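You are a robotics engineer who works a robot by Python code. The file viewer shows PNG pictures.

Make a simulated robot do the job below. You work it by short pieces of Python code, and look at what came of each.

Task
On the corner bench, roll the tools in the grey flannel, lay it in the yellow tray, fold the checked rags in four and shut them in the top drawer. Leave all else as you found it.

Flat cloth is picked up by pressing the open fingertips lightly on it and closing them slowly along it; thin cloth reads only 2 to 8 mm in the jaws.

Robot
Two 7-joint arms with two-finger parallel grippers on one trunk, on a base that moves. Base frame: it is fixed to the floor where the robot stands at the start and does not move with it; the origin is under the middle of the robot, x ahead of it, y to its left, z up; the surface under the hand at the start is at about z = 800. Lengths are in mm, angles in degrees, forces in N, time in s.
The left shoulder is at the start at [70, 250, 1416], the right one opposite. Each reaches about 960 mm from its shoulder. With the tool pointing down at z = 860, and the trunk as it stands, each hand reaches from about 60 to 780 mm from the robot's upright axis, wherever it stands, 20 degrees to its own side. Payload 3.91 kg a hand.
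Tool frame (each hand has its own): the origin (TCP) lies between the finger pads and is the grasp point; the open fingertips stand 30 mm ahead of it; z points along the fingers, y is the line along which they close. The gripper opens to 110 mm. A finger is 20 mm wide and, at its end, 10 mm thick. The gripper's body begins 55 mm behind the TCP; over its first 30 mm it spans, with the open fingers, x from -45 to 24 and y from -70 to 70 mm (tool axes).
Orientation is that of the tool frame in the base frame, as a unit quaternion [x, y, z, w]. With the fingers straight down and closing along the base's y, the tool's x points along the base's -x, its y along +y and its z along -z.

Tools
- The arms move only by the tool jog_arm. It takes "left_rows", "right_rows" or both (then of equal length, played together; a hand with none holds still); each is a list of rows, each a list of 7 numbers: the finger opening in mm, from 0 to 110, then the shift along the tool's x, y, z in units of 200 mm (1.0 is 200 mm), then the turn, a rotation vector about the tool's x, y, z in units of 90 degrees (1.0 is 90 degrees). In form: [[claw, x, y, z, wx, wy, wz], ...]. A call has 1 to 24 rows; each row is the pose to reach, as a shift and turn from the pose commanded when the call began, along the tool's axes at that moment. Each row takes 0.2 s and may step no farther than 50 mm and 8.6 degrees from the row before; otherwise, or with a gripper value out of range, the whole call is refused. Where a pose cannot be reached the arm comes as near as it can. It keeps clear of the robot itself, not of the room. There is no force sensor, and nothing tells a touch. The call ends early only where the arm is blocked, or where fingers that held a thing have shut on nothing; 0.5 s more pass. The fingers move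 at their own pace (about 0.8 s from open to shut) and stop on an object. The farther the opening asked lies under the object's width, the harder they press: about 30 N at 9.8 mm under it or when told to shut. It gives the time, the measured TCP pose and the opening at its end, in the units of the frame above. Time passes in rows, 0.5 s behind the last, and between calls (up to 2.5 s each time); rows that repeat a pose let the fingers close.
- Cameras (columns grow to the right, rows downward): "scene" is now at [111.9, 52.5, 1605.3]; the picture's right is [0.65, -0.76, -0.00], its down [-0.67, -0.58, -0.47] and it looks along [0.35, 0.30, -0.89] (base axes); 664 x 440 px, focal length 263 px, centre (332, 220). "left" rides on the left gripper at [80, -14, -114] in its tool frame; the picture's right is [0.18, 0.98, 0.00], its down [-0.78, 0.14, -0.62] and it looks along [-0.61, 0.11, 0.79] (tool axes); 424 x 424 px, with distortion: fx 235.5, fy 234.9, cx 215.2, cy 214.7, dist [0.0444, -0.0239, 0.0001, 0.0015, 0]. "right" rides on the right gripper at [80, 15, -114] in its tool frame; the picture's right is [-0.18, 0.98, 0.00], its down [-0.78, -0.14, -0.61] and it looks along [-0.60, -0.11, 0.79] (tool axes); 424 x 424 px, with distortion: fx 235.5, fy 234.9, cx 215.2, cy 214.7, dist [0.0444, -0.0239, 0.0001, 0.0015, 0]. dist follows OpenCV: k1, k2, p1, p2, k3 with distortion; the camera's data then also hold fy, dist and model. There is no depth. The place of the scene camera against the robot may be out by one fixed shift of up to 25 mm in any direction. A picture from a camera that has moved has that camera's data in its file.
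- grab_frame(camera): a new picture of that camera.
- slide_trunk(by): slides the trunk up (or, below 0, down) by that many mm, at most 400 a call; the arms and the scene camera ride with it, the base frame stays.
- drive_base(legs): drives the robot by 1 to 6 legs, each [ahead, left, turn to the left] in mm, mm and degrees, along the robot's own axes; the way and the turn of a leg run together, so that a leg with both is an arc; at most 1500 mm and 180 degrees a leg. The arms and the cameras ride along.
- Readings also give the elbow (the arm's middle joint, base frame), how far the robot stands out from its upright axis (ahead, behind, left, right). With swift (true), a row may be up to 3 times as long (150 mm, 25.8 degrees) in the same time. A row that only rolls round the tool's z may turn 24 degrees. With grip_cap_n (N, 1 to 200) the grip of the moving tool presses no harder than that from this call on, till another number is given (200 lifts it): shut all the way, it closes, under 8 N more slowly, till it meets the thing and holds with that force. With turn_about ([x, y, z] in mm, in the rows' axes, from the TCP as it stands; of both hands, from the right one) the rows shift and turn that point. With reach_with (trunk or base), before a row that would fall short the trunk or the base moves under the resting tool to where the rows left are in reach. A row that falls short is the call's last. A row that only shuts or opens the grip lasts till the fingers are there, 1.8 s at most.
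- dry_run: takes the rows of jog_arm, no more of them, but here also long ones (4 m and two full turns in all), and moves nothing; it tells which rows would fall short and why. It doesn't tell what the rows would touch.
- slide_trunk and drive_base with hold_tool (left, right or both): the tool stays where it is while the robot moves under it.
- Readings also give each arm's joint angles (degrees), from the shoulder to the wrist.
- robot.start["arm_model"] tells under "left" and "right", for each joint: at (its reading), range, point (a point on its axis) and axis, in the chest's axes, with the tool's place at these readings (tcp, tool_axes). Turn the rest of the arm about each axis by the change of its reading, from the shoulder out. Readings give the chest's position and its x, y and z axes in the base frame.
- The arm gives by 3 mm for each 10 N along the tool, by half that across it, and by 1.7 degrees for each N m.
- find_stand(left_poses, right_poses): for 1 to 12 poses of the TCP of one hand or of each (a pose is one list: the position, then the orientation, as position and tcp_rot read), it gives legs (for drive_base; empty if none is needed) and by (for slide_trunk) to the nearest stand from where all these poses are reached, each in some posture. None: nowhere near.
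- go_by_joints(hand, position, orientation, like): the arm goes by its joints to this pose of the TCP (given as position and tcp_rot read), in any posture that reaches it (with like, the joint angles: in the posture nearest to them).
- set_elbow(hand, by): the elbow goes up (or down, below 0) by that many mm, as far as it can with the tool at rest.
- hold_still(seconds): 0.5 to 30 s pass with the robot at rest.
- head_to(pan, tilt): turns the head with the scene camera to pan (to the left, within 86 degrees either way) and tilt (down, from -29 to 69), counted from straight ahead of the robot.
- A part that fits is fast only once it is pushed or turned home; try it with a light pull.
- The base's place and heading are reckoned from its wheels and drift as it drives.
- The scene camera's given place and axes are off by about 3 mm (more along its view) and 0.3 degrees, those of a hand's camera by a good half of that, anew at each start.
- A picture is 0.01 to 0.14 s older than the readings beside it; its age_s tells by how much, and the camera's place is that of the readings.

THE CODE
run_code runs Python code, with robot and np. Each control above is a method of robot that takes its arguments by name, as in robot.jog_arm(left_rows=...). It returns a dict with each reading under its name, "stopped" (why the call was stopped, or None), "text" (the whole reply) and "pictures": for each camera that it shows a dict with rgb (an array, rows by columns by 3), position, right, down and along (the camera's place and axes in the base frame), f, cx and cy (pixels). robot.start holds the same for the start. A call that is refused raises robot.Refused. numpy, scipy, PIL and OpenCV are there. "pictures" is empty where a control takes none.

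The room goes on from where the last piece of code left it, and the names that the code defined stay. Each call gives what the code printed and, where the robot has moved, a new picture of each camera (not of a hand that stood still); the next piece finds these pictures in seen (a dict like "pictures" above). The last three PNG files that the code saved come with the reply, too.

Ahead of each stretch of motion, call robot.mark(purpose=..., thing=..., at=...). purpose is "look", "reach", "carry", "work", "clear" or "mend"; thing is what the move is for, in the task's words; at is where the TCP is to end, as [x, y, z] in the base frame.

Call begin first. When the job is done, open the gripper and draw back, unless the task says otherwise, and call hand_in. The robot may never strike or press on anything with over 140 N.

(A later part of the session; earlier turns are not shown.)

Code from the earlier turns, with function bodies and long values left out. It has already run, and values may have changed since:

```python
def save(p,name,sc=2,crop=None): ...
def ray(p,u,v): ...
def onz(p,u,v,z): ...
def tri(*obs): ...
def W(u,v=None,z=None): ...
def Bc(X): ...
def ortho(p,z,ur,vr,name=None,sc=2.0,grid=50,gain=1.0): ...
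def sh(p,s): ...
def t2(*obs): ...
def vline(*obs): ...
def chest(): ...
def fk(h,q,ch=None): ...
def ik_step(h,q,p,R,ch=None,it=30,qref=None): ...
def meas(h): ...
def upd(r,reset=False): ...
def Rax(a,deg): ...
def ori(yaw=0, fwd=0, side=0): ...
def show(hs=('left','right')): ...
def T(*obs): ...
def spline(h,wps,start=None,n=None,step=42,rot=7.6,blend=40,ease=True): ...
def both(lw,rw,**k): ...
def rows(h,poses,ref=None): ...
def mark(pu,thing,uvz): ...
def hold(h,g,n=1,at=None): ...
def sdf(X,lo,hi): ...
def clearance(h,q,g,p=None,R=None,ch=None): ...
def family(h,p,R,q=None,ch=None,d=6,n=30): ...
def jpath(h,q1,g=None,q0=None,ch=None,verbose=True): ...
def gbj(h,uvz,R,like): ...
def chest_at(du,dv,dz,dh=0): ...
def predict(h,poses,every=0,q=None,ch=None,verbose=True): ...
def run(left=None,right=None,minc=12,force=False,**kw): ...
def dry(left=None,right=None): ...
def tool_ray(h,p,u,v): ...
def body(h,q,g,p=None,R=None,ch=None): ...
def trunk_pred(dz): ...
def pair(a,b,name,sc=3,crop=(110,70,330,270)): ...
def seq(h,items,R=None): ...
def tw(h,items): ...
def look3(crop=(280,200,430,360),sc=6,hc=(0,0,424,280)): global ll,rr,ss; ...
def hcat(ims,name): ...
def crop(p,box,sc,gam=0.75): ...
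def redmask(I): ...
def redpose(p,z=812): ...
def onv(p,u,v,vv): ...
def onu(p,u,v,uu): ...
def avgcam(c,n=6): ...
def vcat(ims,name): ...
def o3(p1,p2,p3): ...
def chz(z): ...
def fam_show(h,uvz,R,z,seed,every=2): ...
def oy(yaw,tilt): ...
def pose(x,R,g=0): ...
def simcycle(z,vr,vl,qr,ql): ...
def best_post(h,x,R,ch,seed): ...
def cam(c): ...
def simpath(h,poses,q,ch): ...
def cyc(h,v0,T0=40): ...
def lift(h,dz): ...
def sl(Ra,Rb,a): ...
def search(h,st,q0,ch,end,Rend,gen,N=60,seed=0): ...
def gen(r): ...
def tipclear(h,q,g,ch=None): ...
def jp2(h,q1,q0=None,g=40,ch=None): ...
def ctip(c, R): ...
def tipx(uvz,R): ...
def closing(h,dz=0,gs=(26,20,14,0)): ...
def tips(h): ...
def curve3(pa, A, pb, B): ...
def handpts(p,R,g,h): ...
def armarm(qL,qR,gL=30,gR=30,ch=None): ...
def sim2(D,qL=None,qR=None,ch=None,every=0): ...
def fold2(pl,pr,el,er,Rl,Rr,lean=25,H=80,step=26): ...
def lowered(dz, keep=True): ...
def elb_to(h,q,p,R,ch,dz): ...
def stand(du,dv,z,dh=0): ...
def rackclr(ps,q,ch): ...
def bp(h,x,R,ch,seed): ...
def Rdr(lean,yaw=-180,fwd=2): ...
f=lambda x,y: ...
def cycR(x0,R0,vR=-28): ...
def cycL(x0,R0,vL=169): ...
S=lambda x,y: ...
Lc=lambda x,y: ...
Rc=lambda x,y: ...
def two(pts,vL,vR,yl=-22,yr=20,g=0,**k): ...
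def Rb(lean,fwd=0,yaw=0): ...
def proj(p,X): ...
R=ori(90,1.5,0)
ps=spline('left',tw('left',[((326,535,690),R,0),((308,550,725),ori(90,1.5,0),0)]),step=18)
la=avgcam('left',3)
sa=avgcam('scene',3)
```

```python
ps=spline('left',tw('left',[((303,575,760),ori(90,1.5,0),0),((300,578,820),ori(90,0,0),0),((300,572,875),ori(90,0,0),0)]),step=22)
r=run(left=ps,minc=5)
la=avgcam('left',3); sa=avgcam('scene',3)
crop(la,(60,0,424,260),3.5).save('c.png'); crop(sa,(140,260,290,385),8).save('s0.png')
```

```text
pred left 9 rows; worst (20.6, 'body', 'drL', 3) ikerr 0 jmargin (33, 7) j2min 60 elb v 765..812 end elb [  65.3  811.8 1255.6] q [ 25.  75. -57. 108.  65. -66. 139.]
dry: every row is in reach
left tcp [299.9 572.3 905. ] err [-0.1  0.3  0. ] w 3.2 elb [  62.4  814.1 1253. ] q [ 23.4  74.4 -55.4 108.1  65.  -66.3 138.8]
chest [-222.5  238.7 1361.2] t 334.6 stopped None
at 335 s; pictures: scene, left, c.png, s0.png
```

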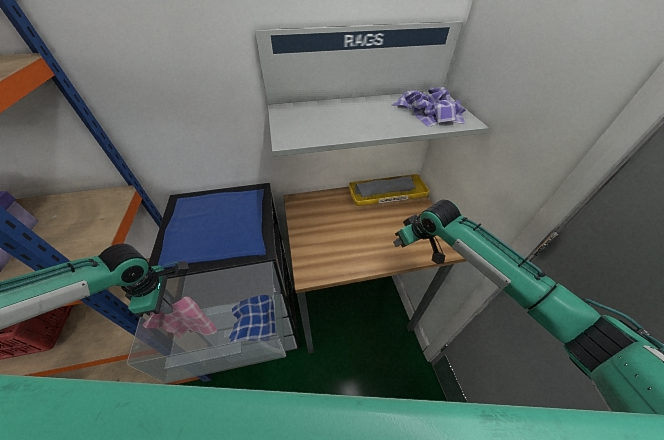

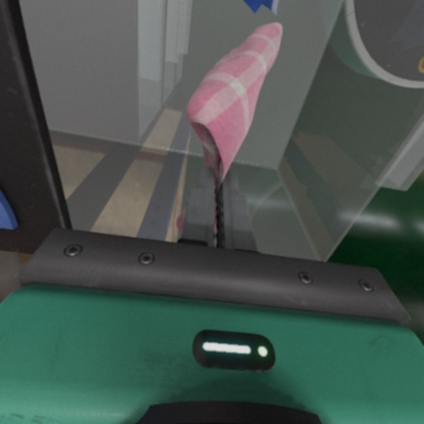

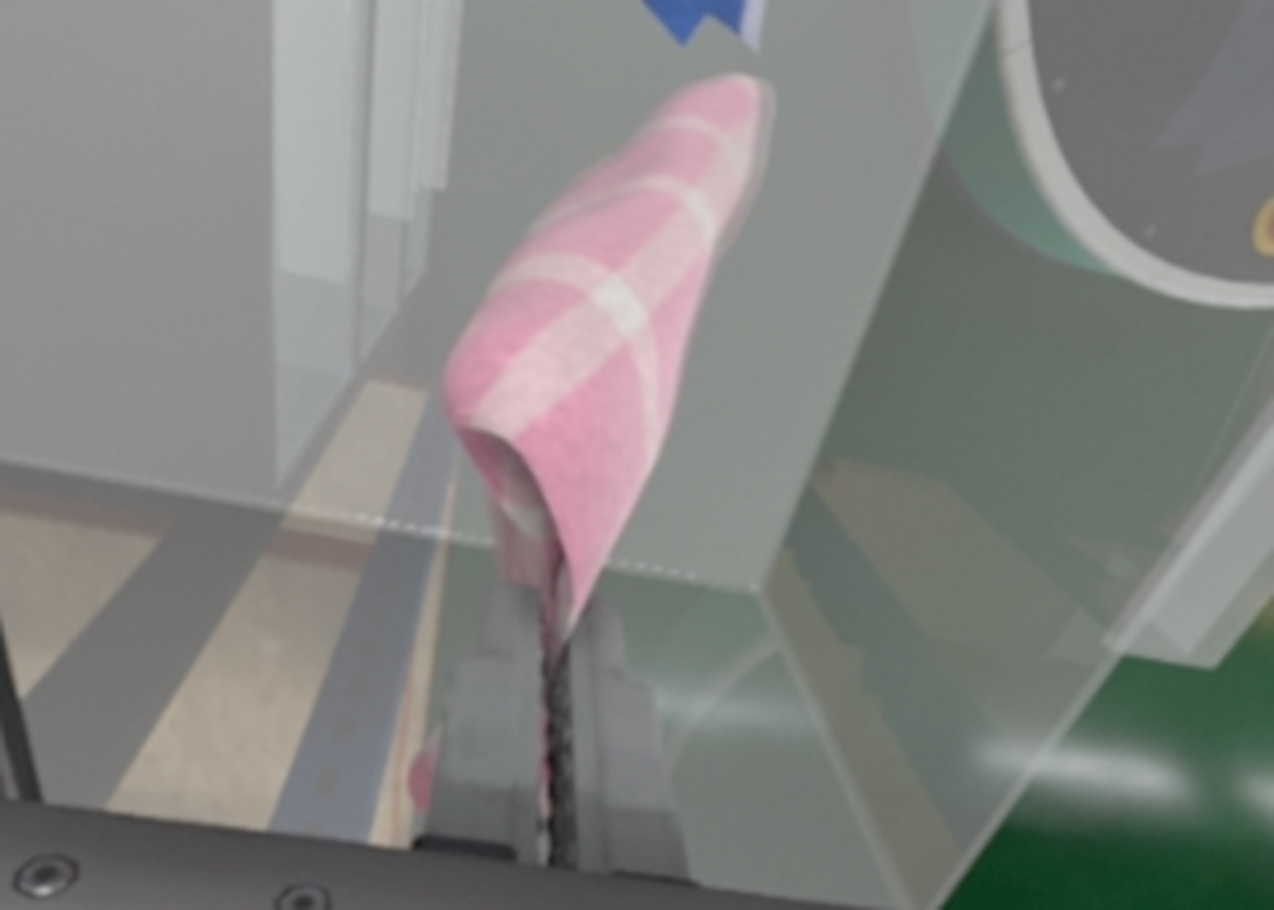

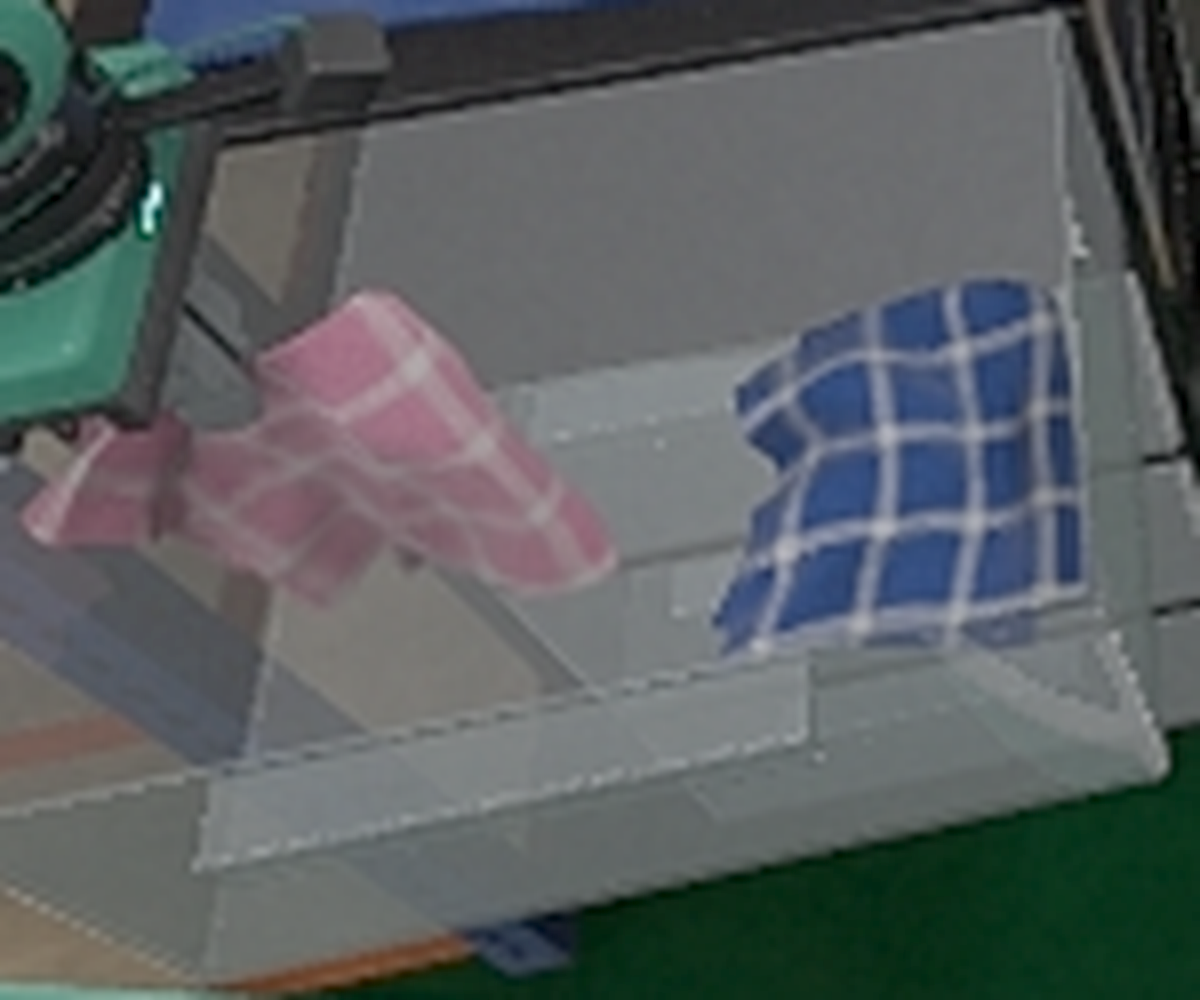

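```python
la=avgcam('left',3); sa=avgcam('scene',6)
crop(la,(140,0,330,240),5).save('c.png'); crop(sa,(135,280,235,350),13,0.7).save('s0.png')
```

```text
at 336 s; pictures: c.png, s0.png
```

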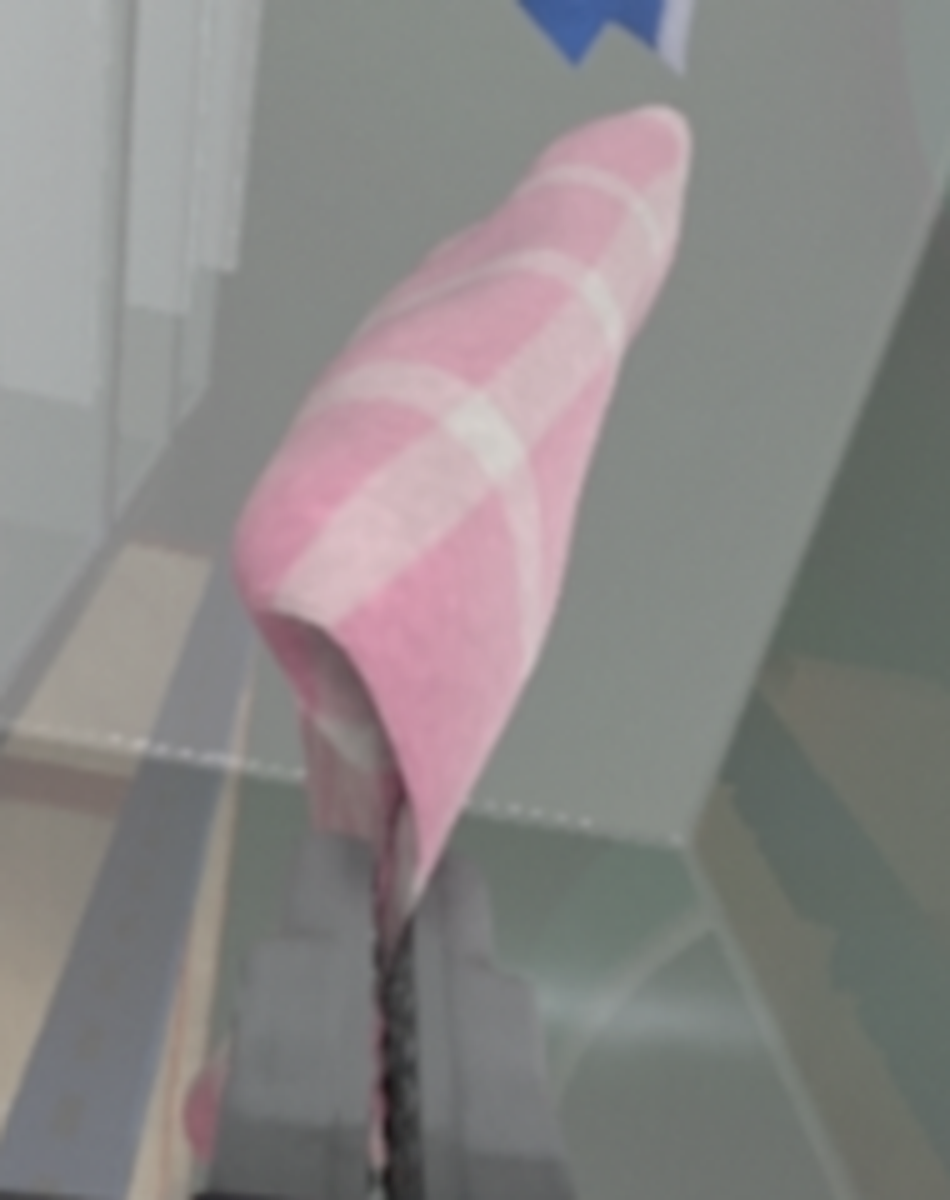

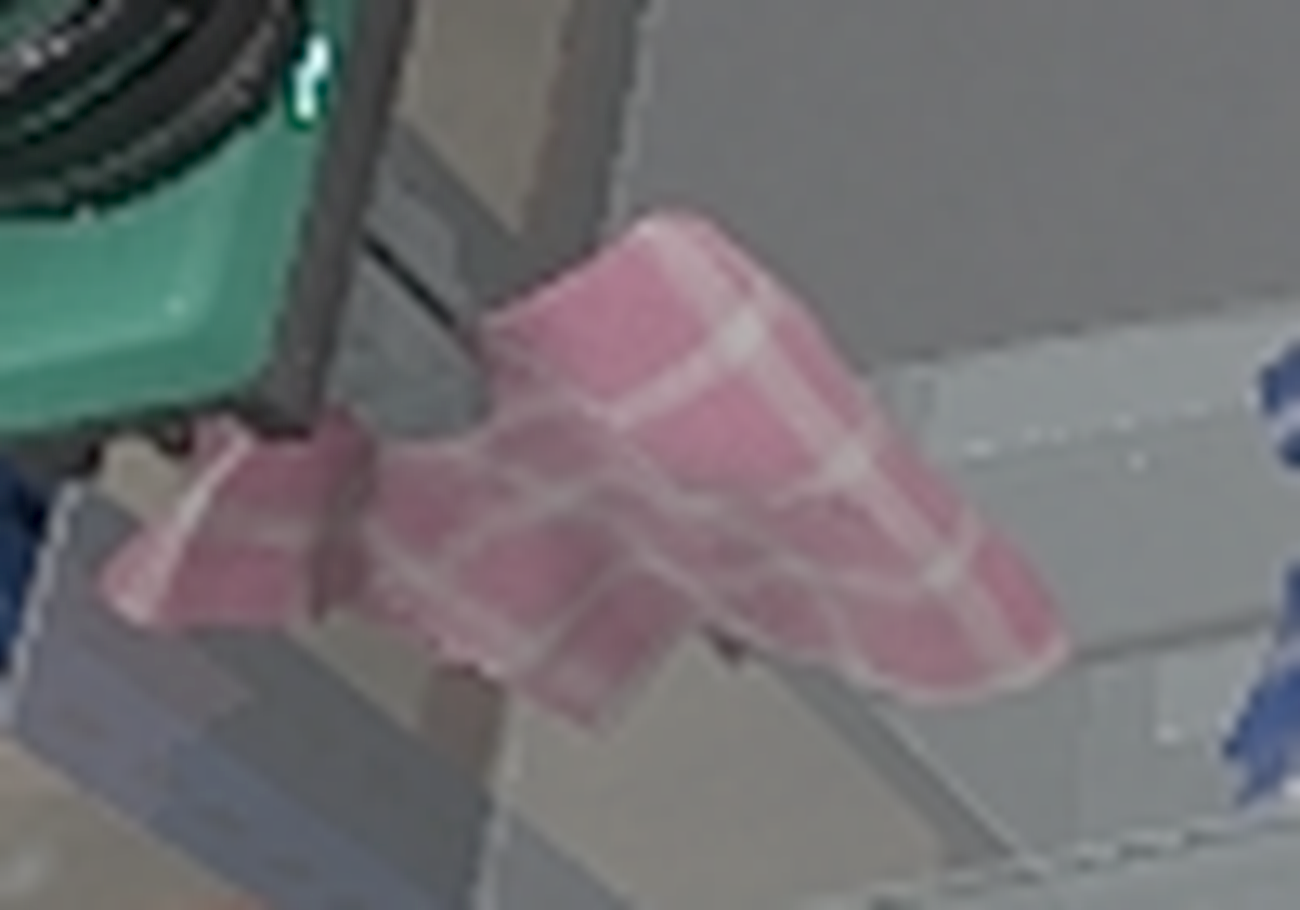

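```python
def S_(x,y): return (135+x/13-.5,280+y/13-.5)
def L_(x,y): return (140+x/5-.5,0+y/5-.5)
for n,s_,l_ in (('spine foot',(1065,645),(668,108)),('spine top',(660,218),(290,600)),('x1',(742,335),(480,430)),('x2',(852,465),(600,300)),('x3',(945,570),(655,235))):
    print(n,T((sa,*S_(*s_)),(la,*L_(*l_))))
for n,s_ in (('corner',(595,722)),('corner2',(738,660)),('tailtop',(105,590)),('tailtop2',(210,430))):
    print(n,[onu(sa,*S_(*s_),uu) for uu in (280,300,320)])
```

```text
spine foot (array([265.3, 481.8, 767.9]), [4.6, 4.6])
spine top (array([315.5, 529.3, 898.7]), [2.8, 2.8])
x1 (array([297.2, 516.3, 877.9]), [4.5, 4.5])
x2 (array([281.6, 504.9, 841.7]), [4.5, 4.5])
x3 (array([270.2, 497. , 806. ]), [3.6, 3.6])
corner [array([280. , 602.4, 740.9]), array([300. , 623.1, 697.3]), array([320. , 643.7, 653.6])]
corner2 [array([280. , 563.9, 758.1]), array([300. , 582.5, 715.4]), array([320. , 601.2, 672.6])]
tailtop [array([280. , 656.1, 851.1]), array([300. , 679.5, 813.2]), array([320. , 702.9, 775.3])]
tailtop2 [array([280. , 608.7, 908.1]), array([300. , 629.7, 873.2]), array([320. , 650.6, 838.3])]
at 336 s; pictures: none, as the robot has not moved
```

```python
up=[((303,580,870),ori(45,0,0),0),((306,596,850),Rb(0),0)]
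dn=[((306,598,822),Rb(0),0),((306,580,790),Rb(0),0),((306,545,752),Rb(-6),0),((306,490,705),Rb(-18),0),((306,470,690),Rb(-22),0)]
ps=spline('left',tw('left',up),rot=6.5); c,e,q=predict('left',ps)
ps2=spline('left',tw('left',dn),start=ps[-1],step=20); predict('left',ps2,q=q)
```

```text
pred left 15 rows; worst (61.0, 'body', 'drL', 14) ikerr 0 jmargin (36, 4) j2min 74 elb v 812..812 end elb [  67.5  811.8 1258.1] q [ 27.  75. -62. 103.  66. -61.  46.]
 pred left 12 rows; worst (8.9, 'body', 'drL', 3) ikerr 0 jmargin (42, 4) j2min 53 elb v 735..809 end elb [  80.8  735.  1128.7] q [ 20.  53. -63.  79.  80. -40.  26.]
at 336 s; pictures: none, as the robot has not moved
```

```python
mark('mend','pink checked rag',(306,594,880))
up=[((303,580,872),ori(45,0,2),0),((306,594,848),Rb(5),0)]
r=run(left=spline('left',tw('left',up),rot=6.5))
la=avgcam('left',3); sa=avgcam('scene',4)
crop(la,(100,0,360,260),4.5).save('c.png'); crop(sa,(130,270,250,375),10,0.7).save('s0.png')
```

```text
pred left 15 rows; worst (58.8, 'body', 'cab', 12) ikerr 0 jmargin (36, 4) j2min 73 elb v 805..812 end elb [  75.3  804.8 1247.7] q [ 29.  73. -64. 104.  61. -66.  50.]
dry: every row is in reach
left tcp [306.  590.9 877.9] err [-0.  -0.5  0. ] w 3.2 elb [  75.1  806.4 1248.1] q [ 29.3  73.1 -64.5 104.3  60.9 -65.9  50.5]
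chest [-223.   238.9 1360.3] t 339.3 stopped None
at 340 s; pictures: scene, left, c.png, s0.png
```

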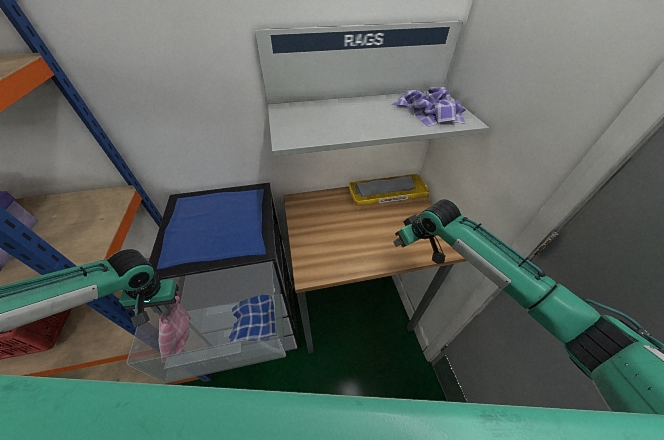

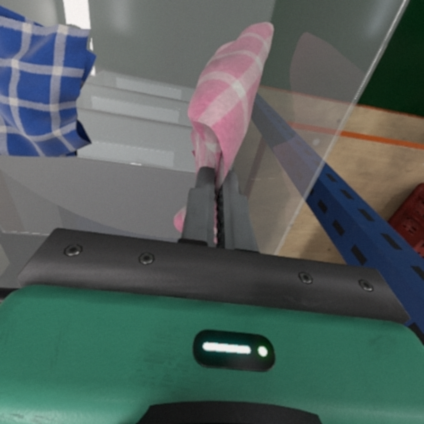

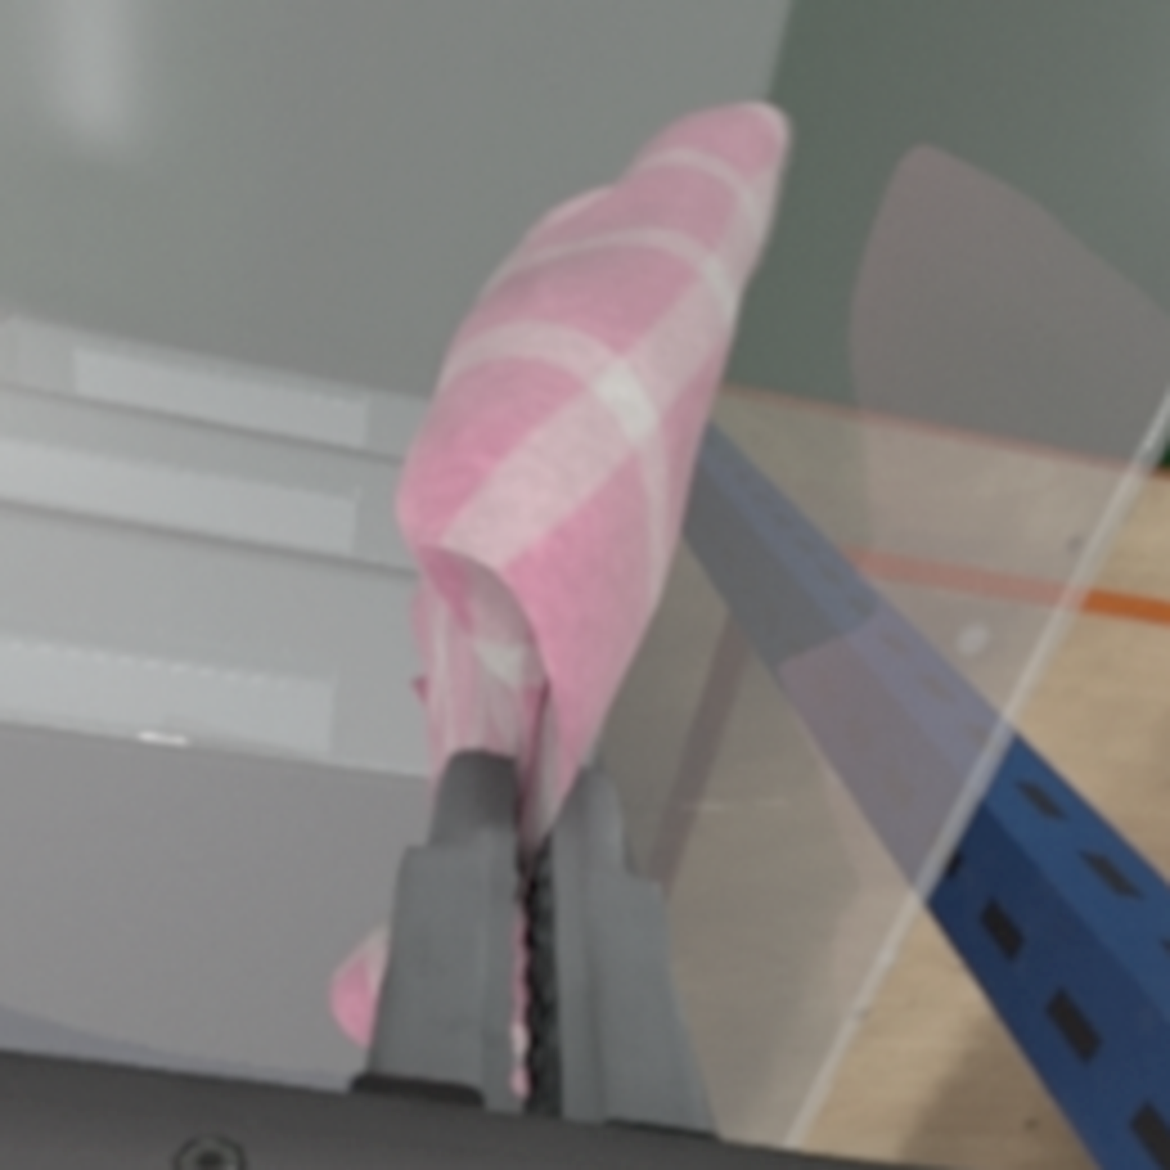

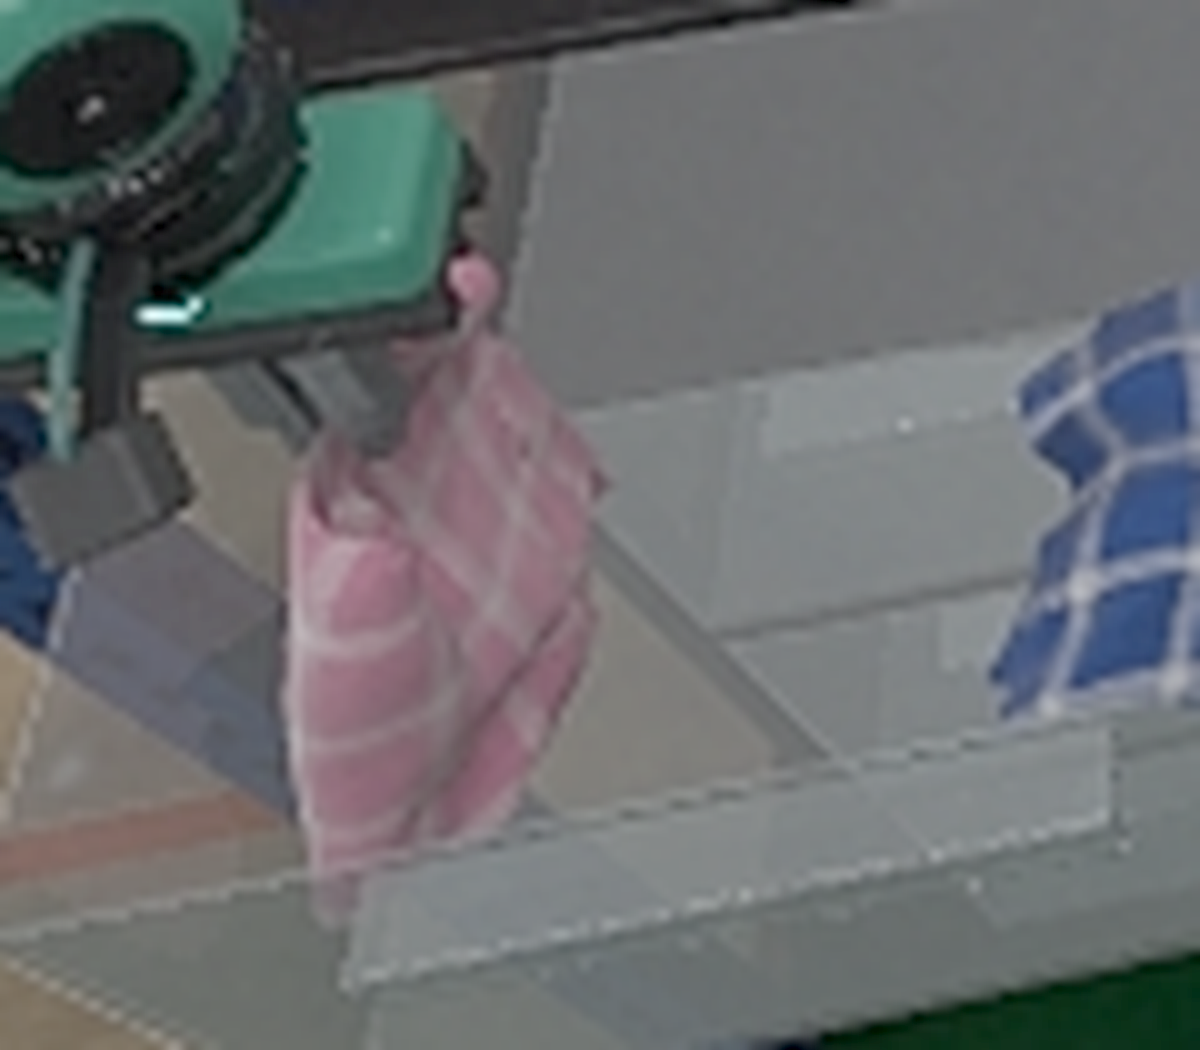

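```python
mark('mend','pink checked rag',(306,480,720))
dn=[((306,604,830),Rb(3),0),((306,572,806),Rb(0),0),((306,532,770),Rb(-6),0),((306,492,724),Rb(-16),0),((306,472,694),Rb(-22),0)]
r=run(left=spline('left',tw('left',dn),step=20))
la=avgcam('left',3); sa=avgcam('scene',4)
crop(la,(100,0,424,260),4).save('c.png'); crop(sa,(150,275,290,380),9,0.7).save('s0.png')
```

```text
pred left 12 rows; worst (22.0, 'cam', 'drF', 9) ikerr 0 jmargin (41, 4) j2min 54 elb v 739..806 end elb [  82.3  739.  1133.8] q [ 21.  54. -64.  80.  81. -40.  26.]
dry: every row is in reach
left tcp [305.8 482.8 722.1] err [-0.2 -0.4  0.3] w 3.2 elb [  82.6  739.9 1133. ] q [ 21.1  54.3 -63.7  80.1  80.7 -39.9  25.7]
chest [-223.   238.6 1360.8] t 342.5 stopped None
at 343 s; pictures: scene, left, c.png, s0.png
```

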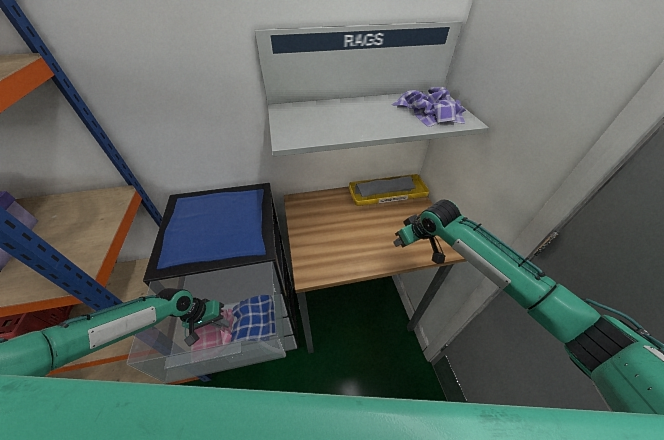

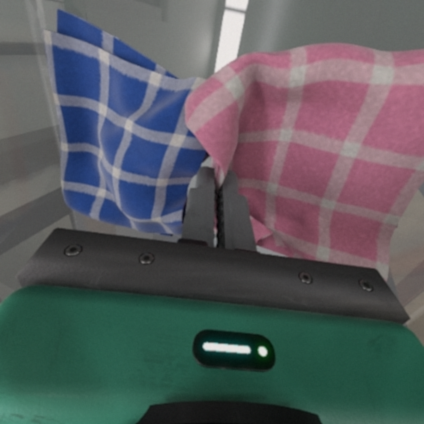

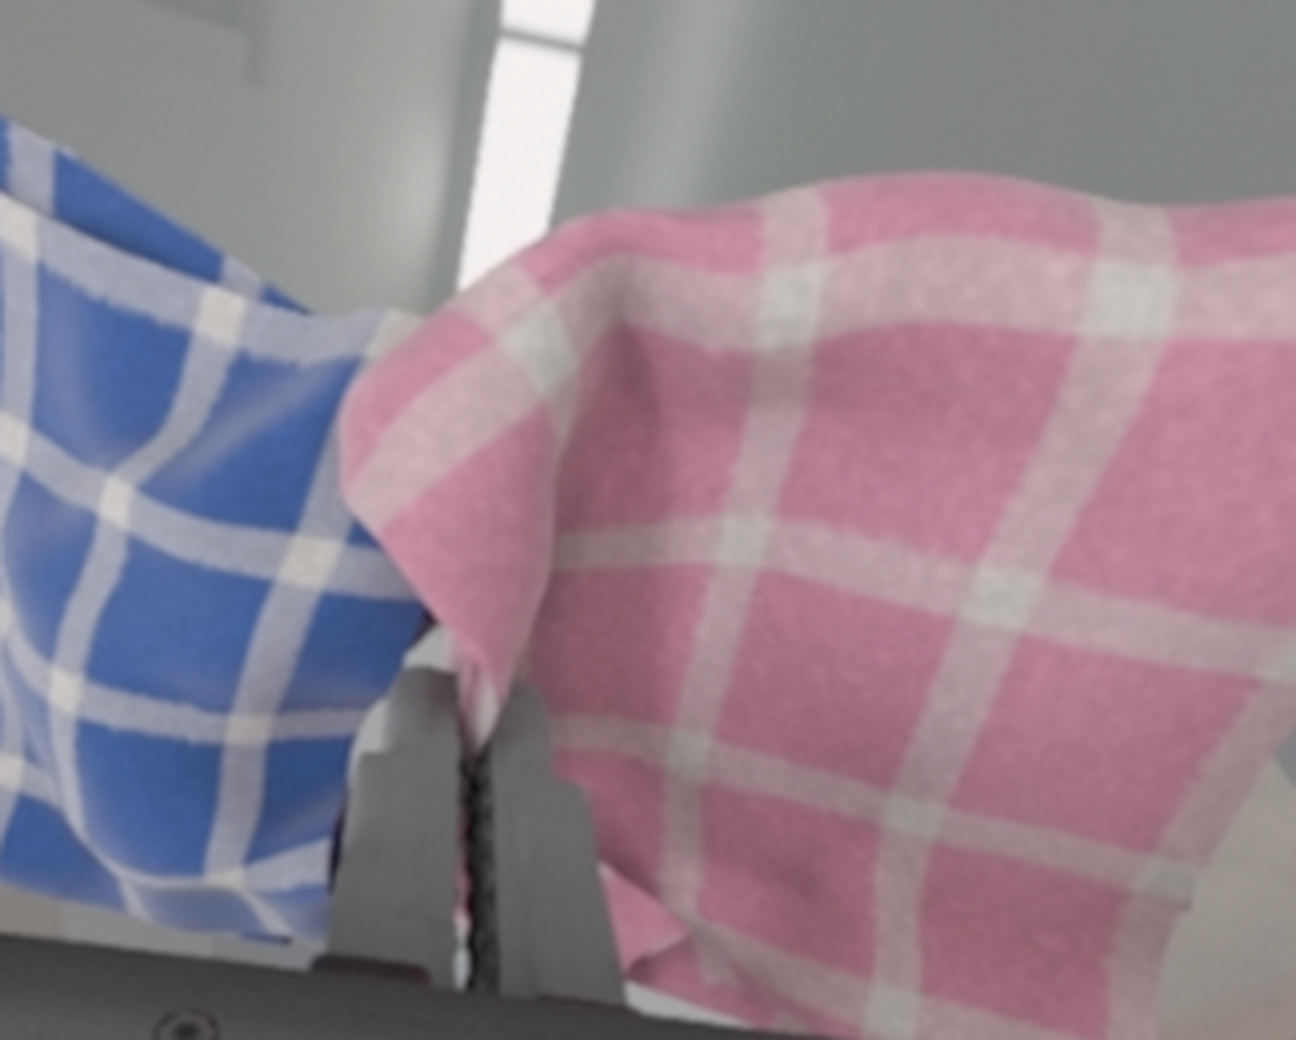

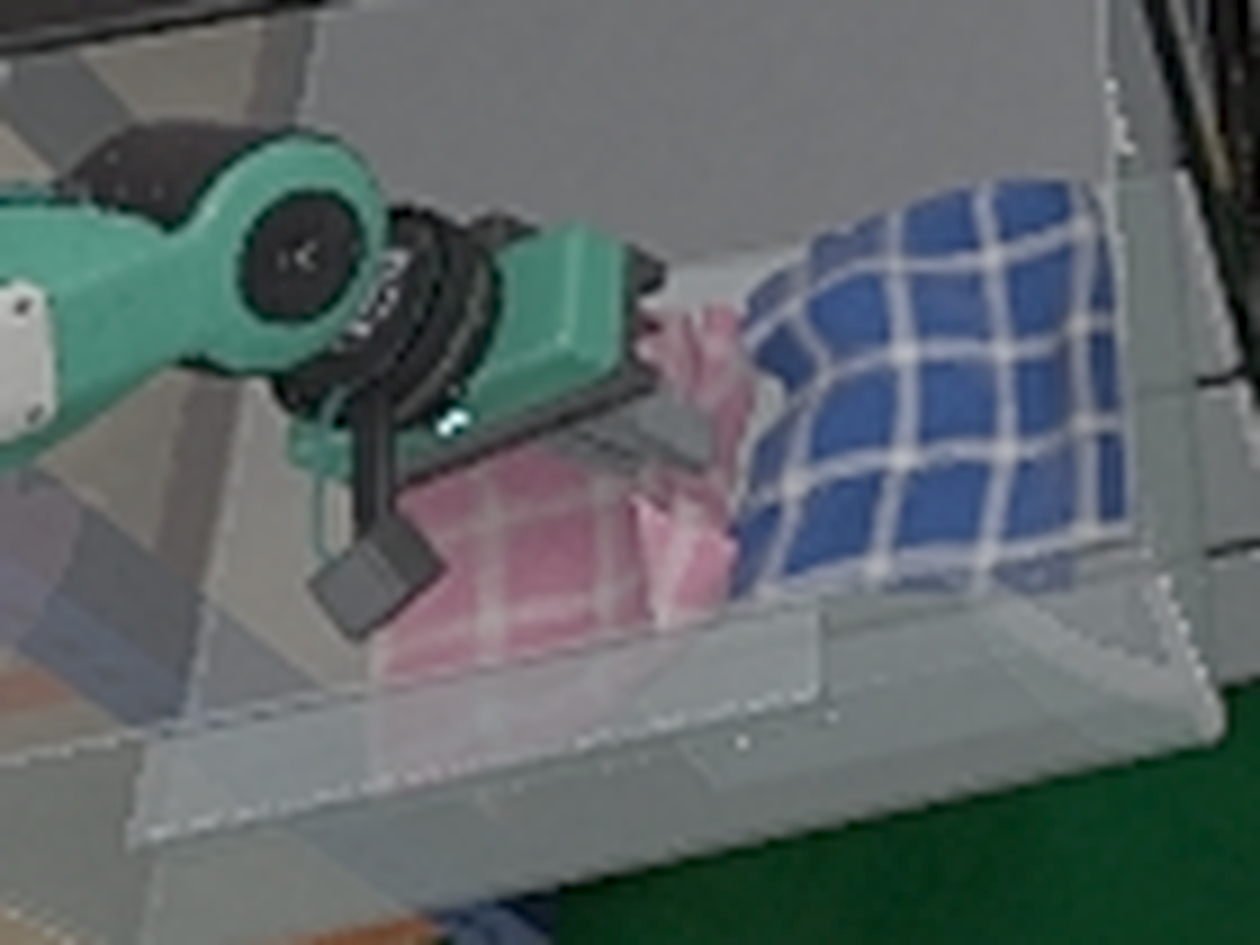

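```python
mark('clear','pink checked rag',(306,470,850))
ps=spline('left',tw('left',[((306,458,688),Rb(14),0)]),rot=7.5)
R=Rb(14)
ps+=[pose((306,457,688),R,18),pose((306,453,692),R,26)]
ps+=spline('left',tw('left',[((306,436,712),R,28),((306,440,760),Rb(4),30),((306,475,830),Rb(-6),32)]),start=ps[-1],step=28)
r=run(left=ps)
la=avgcam('left',3); sa=avgcam('scene',4)
ortho(la,672,(160,440),(280,660),'o1.png',3)
crop(la,(60,0,424,260),3.6).save('c.png'); crop(sa,(150,275,290,380),9,0.7).save('s0.png')
```

```text
pred left 15 rows; worst (22.0, 'cam', 'drF', 0) ikerr 0 jmargin (40, 4) j2min 43 elb v 663..770 end elb [ 101.2  769.9 1199.8] q [ 31.  64. -65. 104.  62. -63.  55.]
dry: every row is in reach
left tcp [306.2 477.2 860.6] err [ 0.2 -0.9  0.8] w 32.3 elb [ 102.   771.7 1198.9] q [ 31.2  63.6 -65.5 104.4  61.7 -62.9  55. ]
chest [-222.8  238.6 1360.7] t 346.2 stopped None
Traceback (most recent call last):
  File "code191", line 8, in <module>
    ortho(la,672,(160,440),(280,660),'o1.png',3)
    ~~~~~^^^^^^^^^^^^^^^^^^^^^^^^^^^^^^^^^^^^^^^
  File "code6", line 14, in ortho
    px=proj(p,X).astype(np.float32).reshape(len(us),len(vs),2)
       ^^^^^^^^^^^^^^^^
AttributeError: 'tuple' object has no attribute 'astype'
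at 346 s; pictures: scene, left
```

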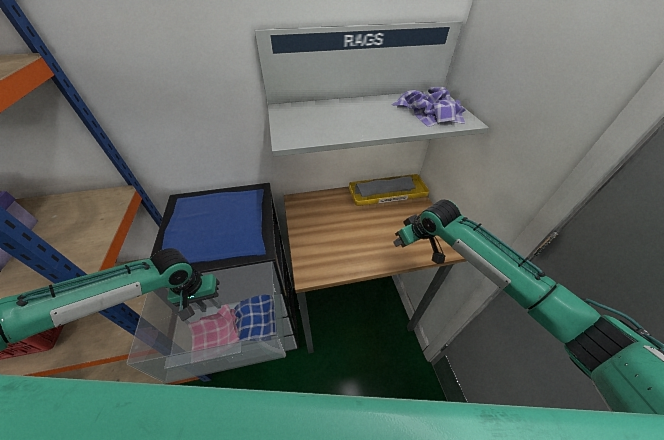

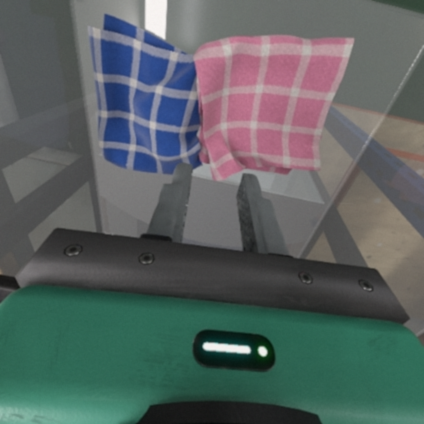

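```python
import linecache
src=''.join(linecache.getlines(ray.__code__.co_filename))
i=src.find('def proj')
exec(src[i:src.find('def tri',i)])
la=avgcam('left',4); sa=avgcam('scene',4)
ortho(la,672,(180,440),(280,660),'o1.png',3.3)
crop(la,(70,0,380,210),4.5).save('c.png'); crop(sa,(170,285,290,365),11,0.7).save('s0.png')
```

```text
at 346 s; pictures: o1.png, c.png, s0.png
```

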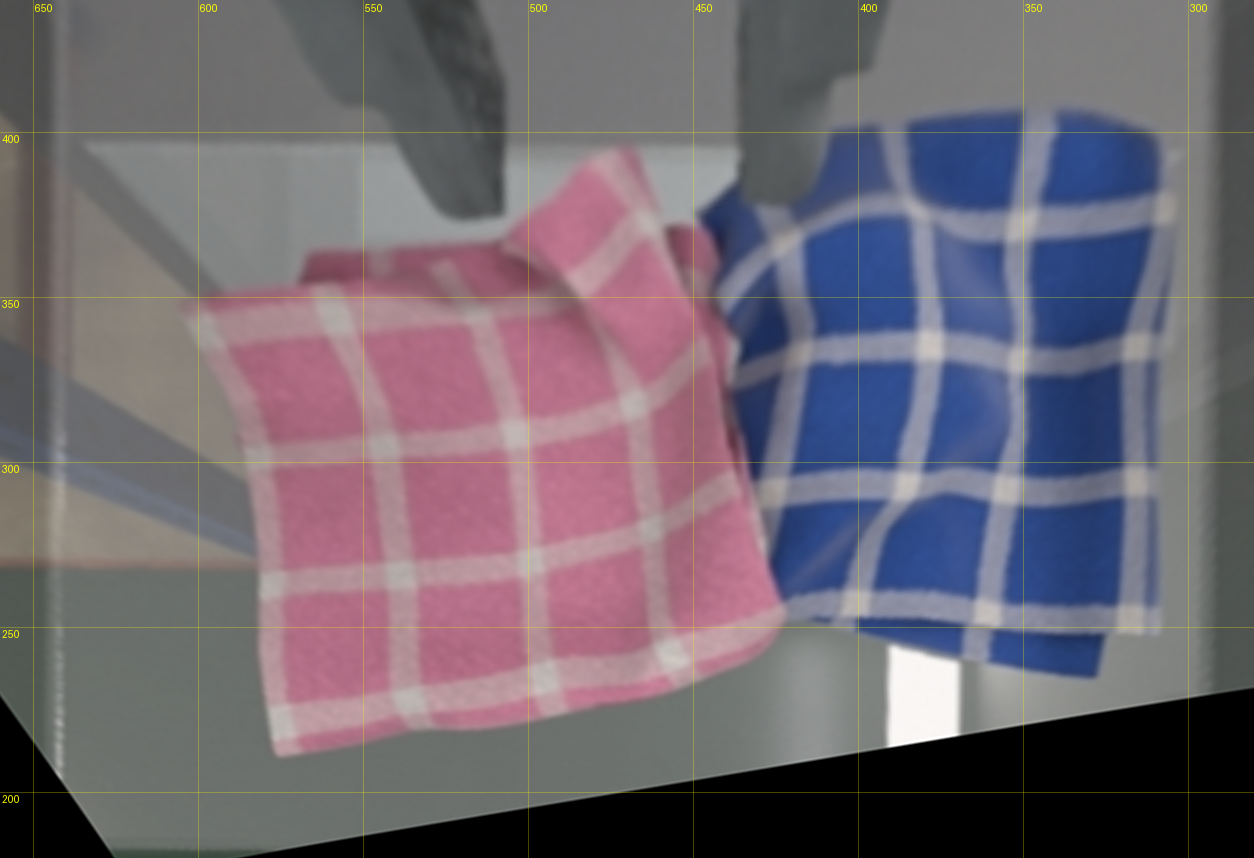

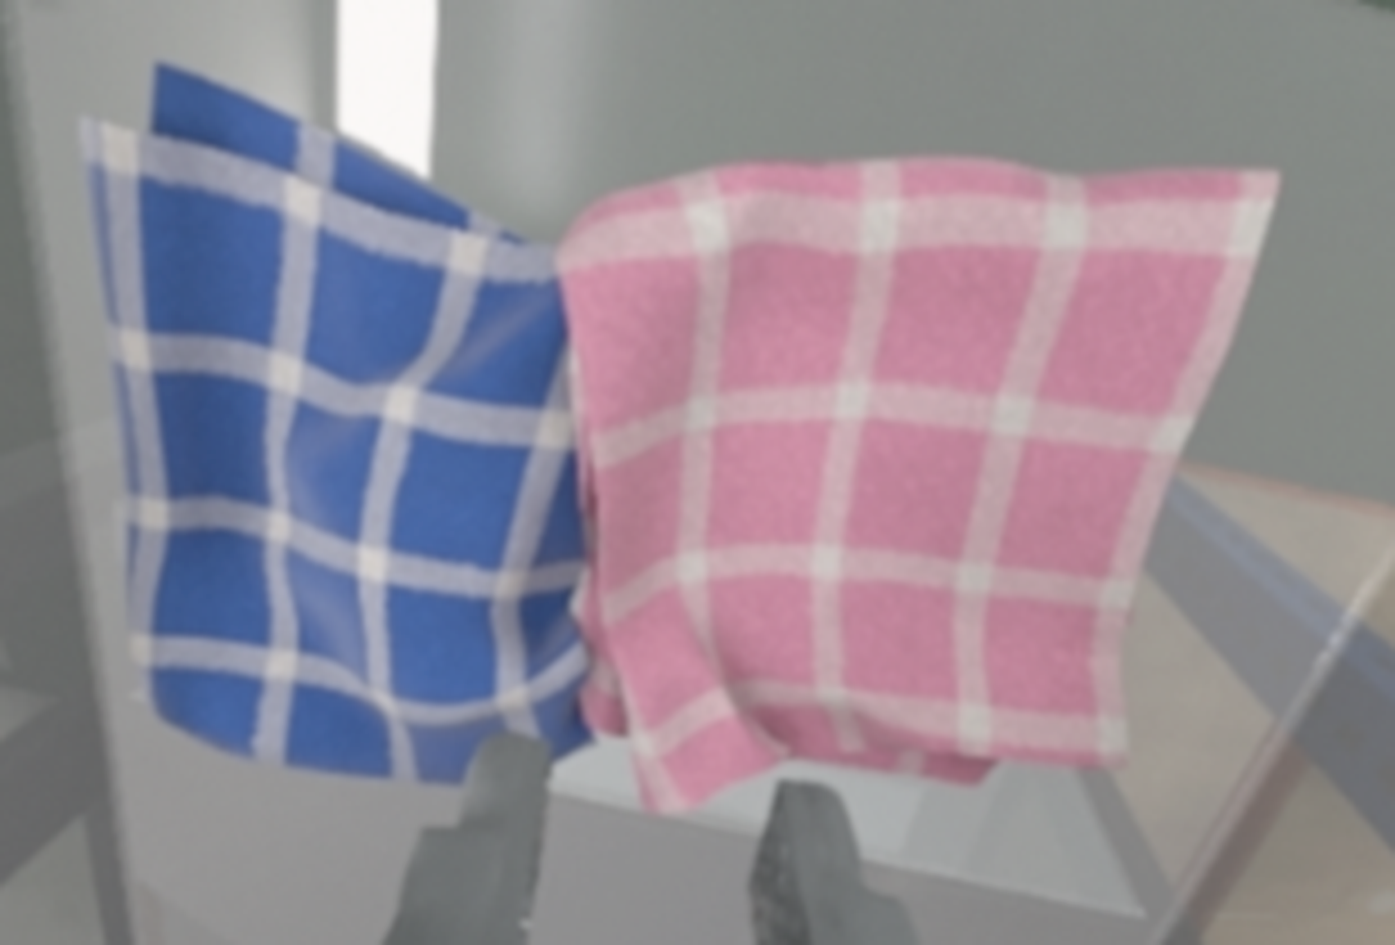

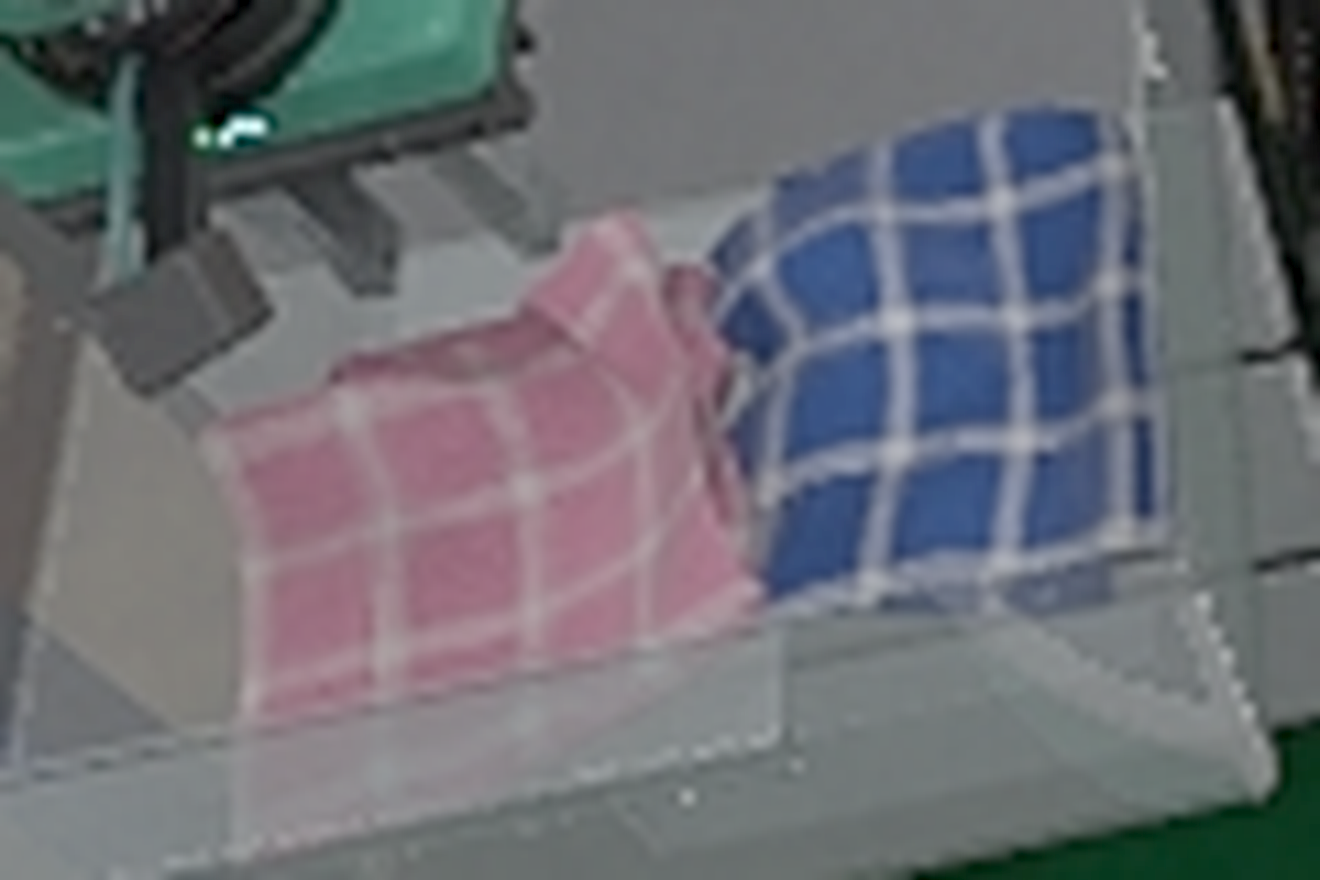

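```python
sa=avgcam('scene',8)
ortho(sa,1202,(470,790),(-400,-100),'o1.png',3.3)
crop(sa,(380,75,490,140),11,0.8).save('s0.png')
```

```text
at 346 s; pictures: o1.png, s0.png
```

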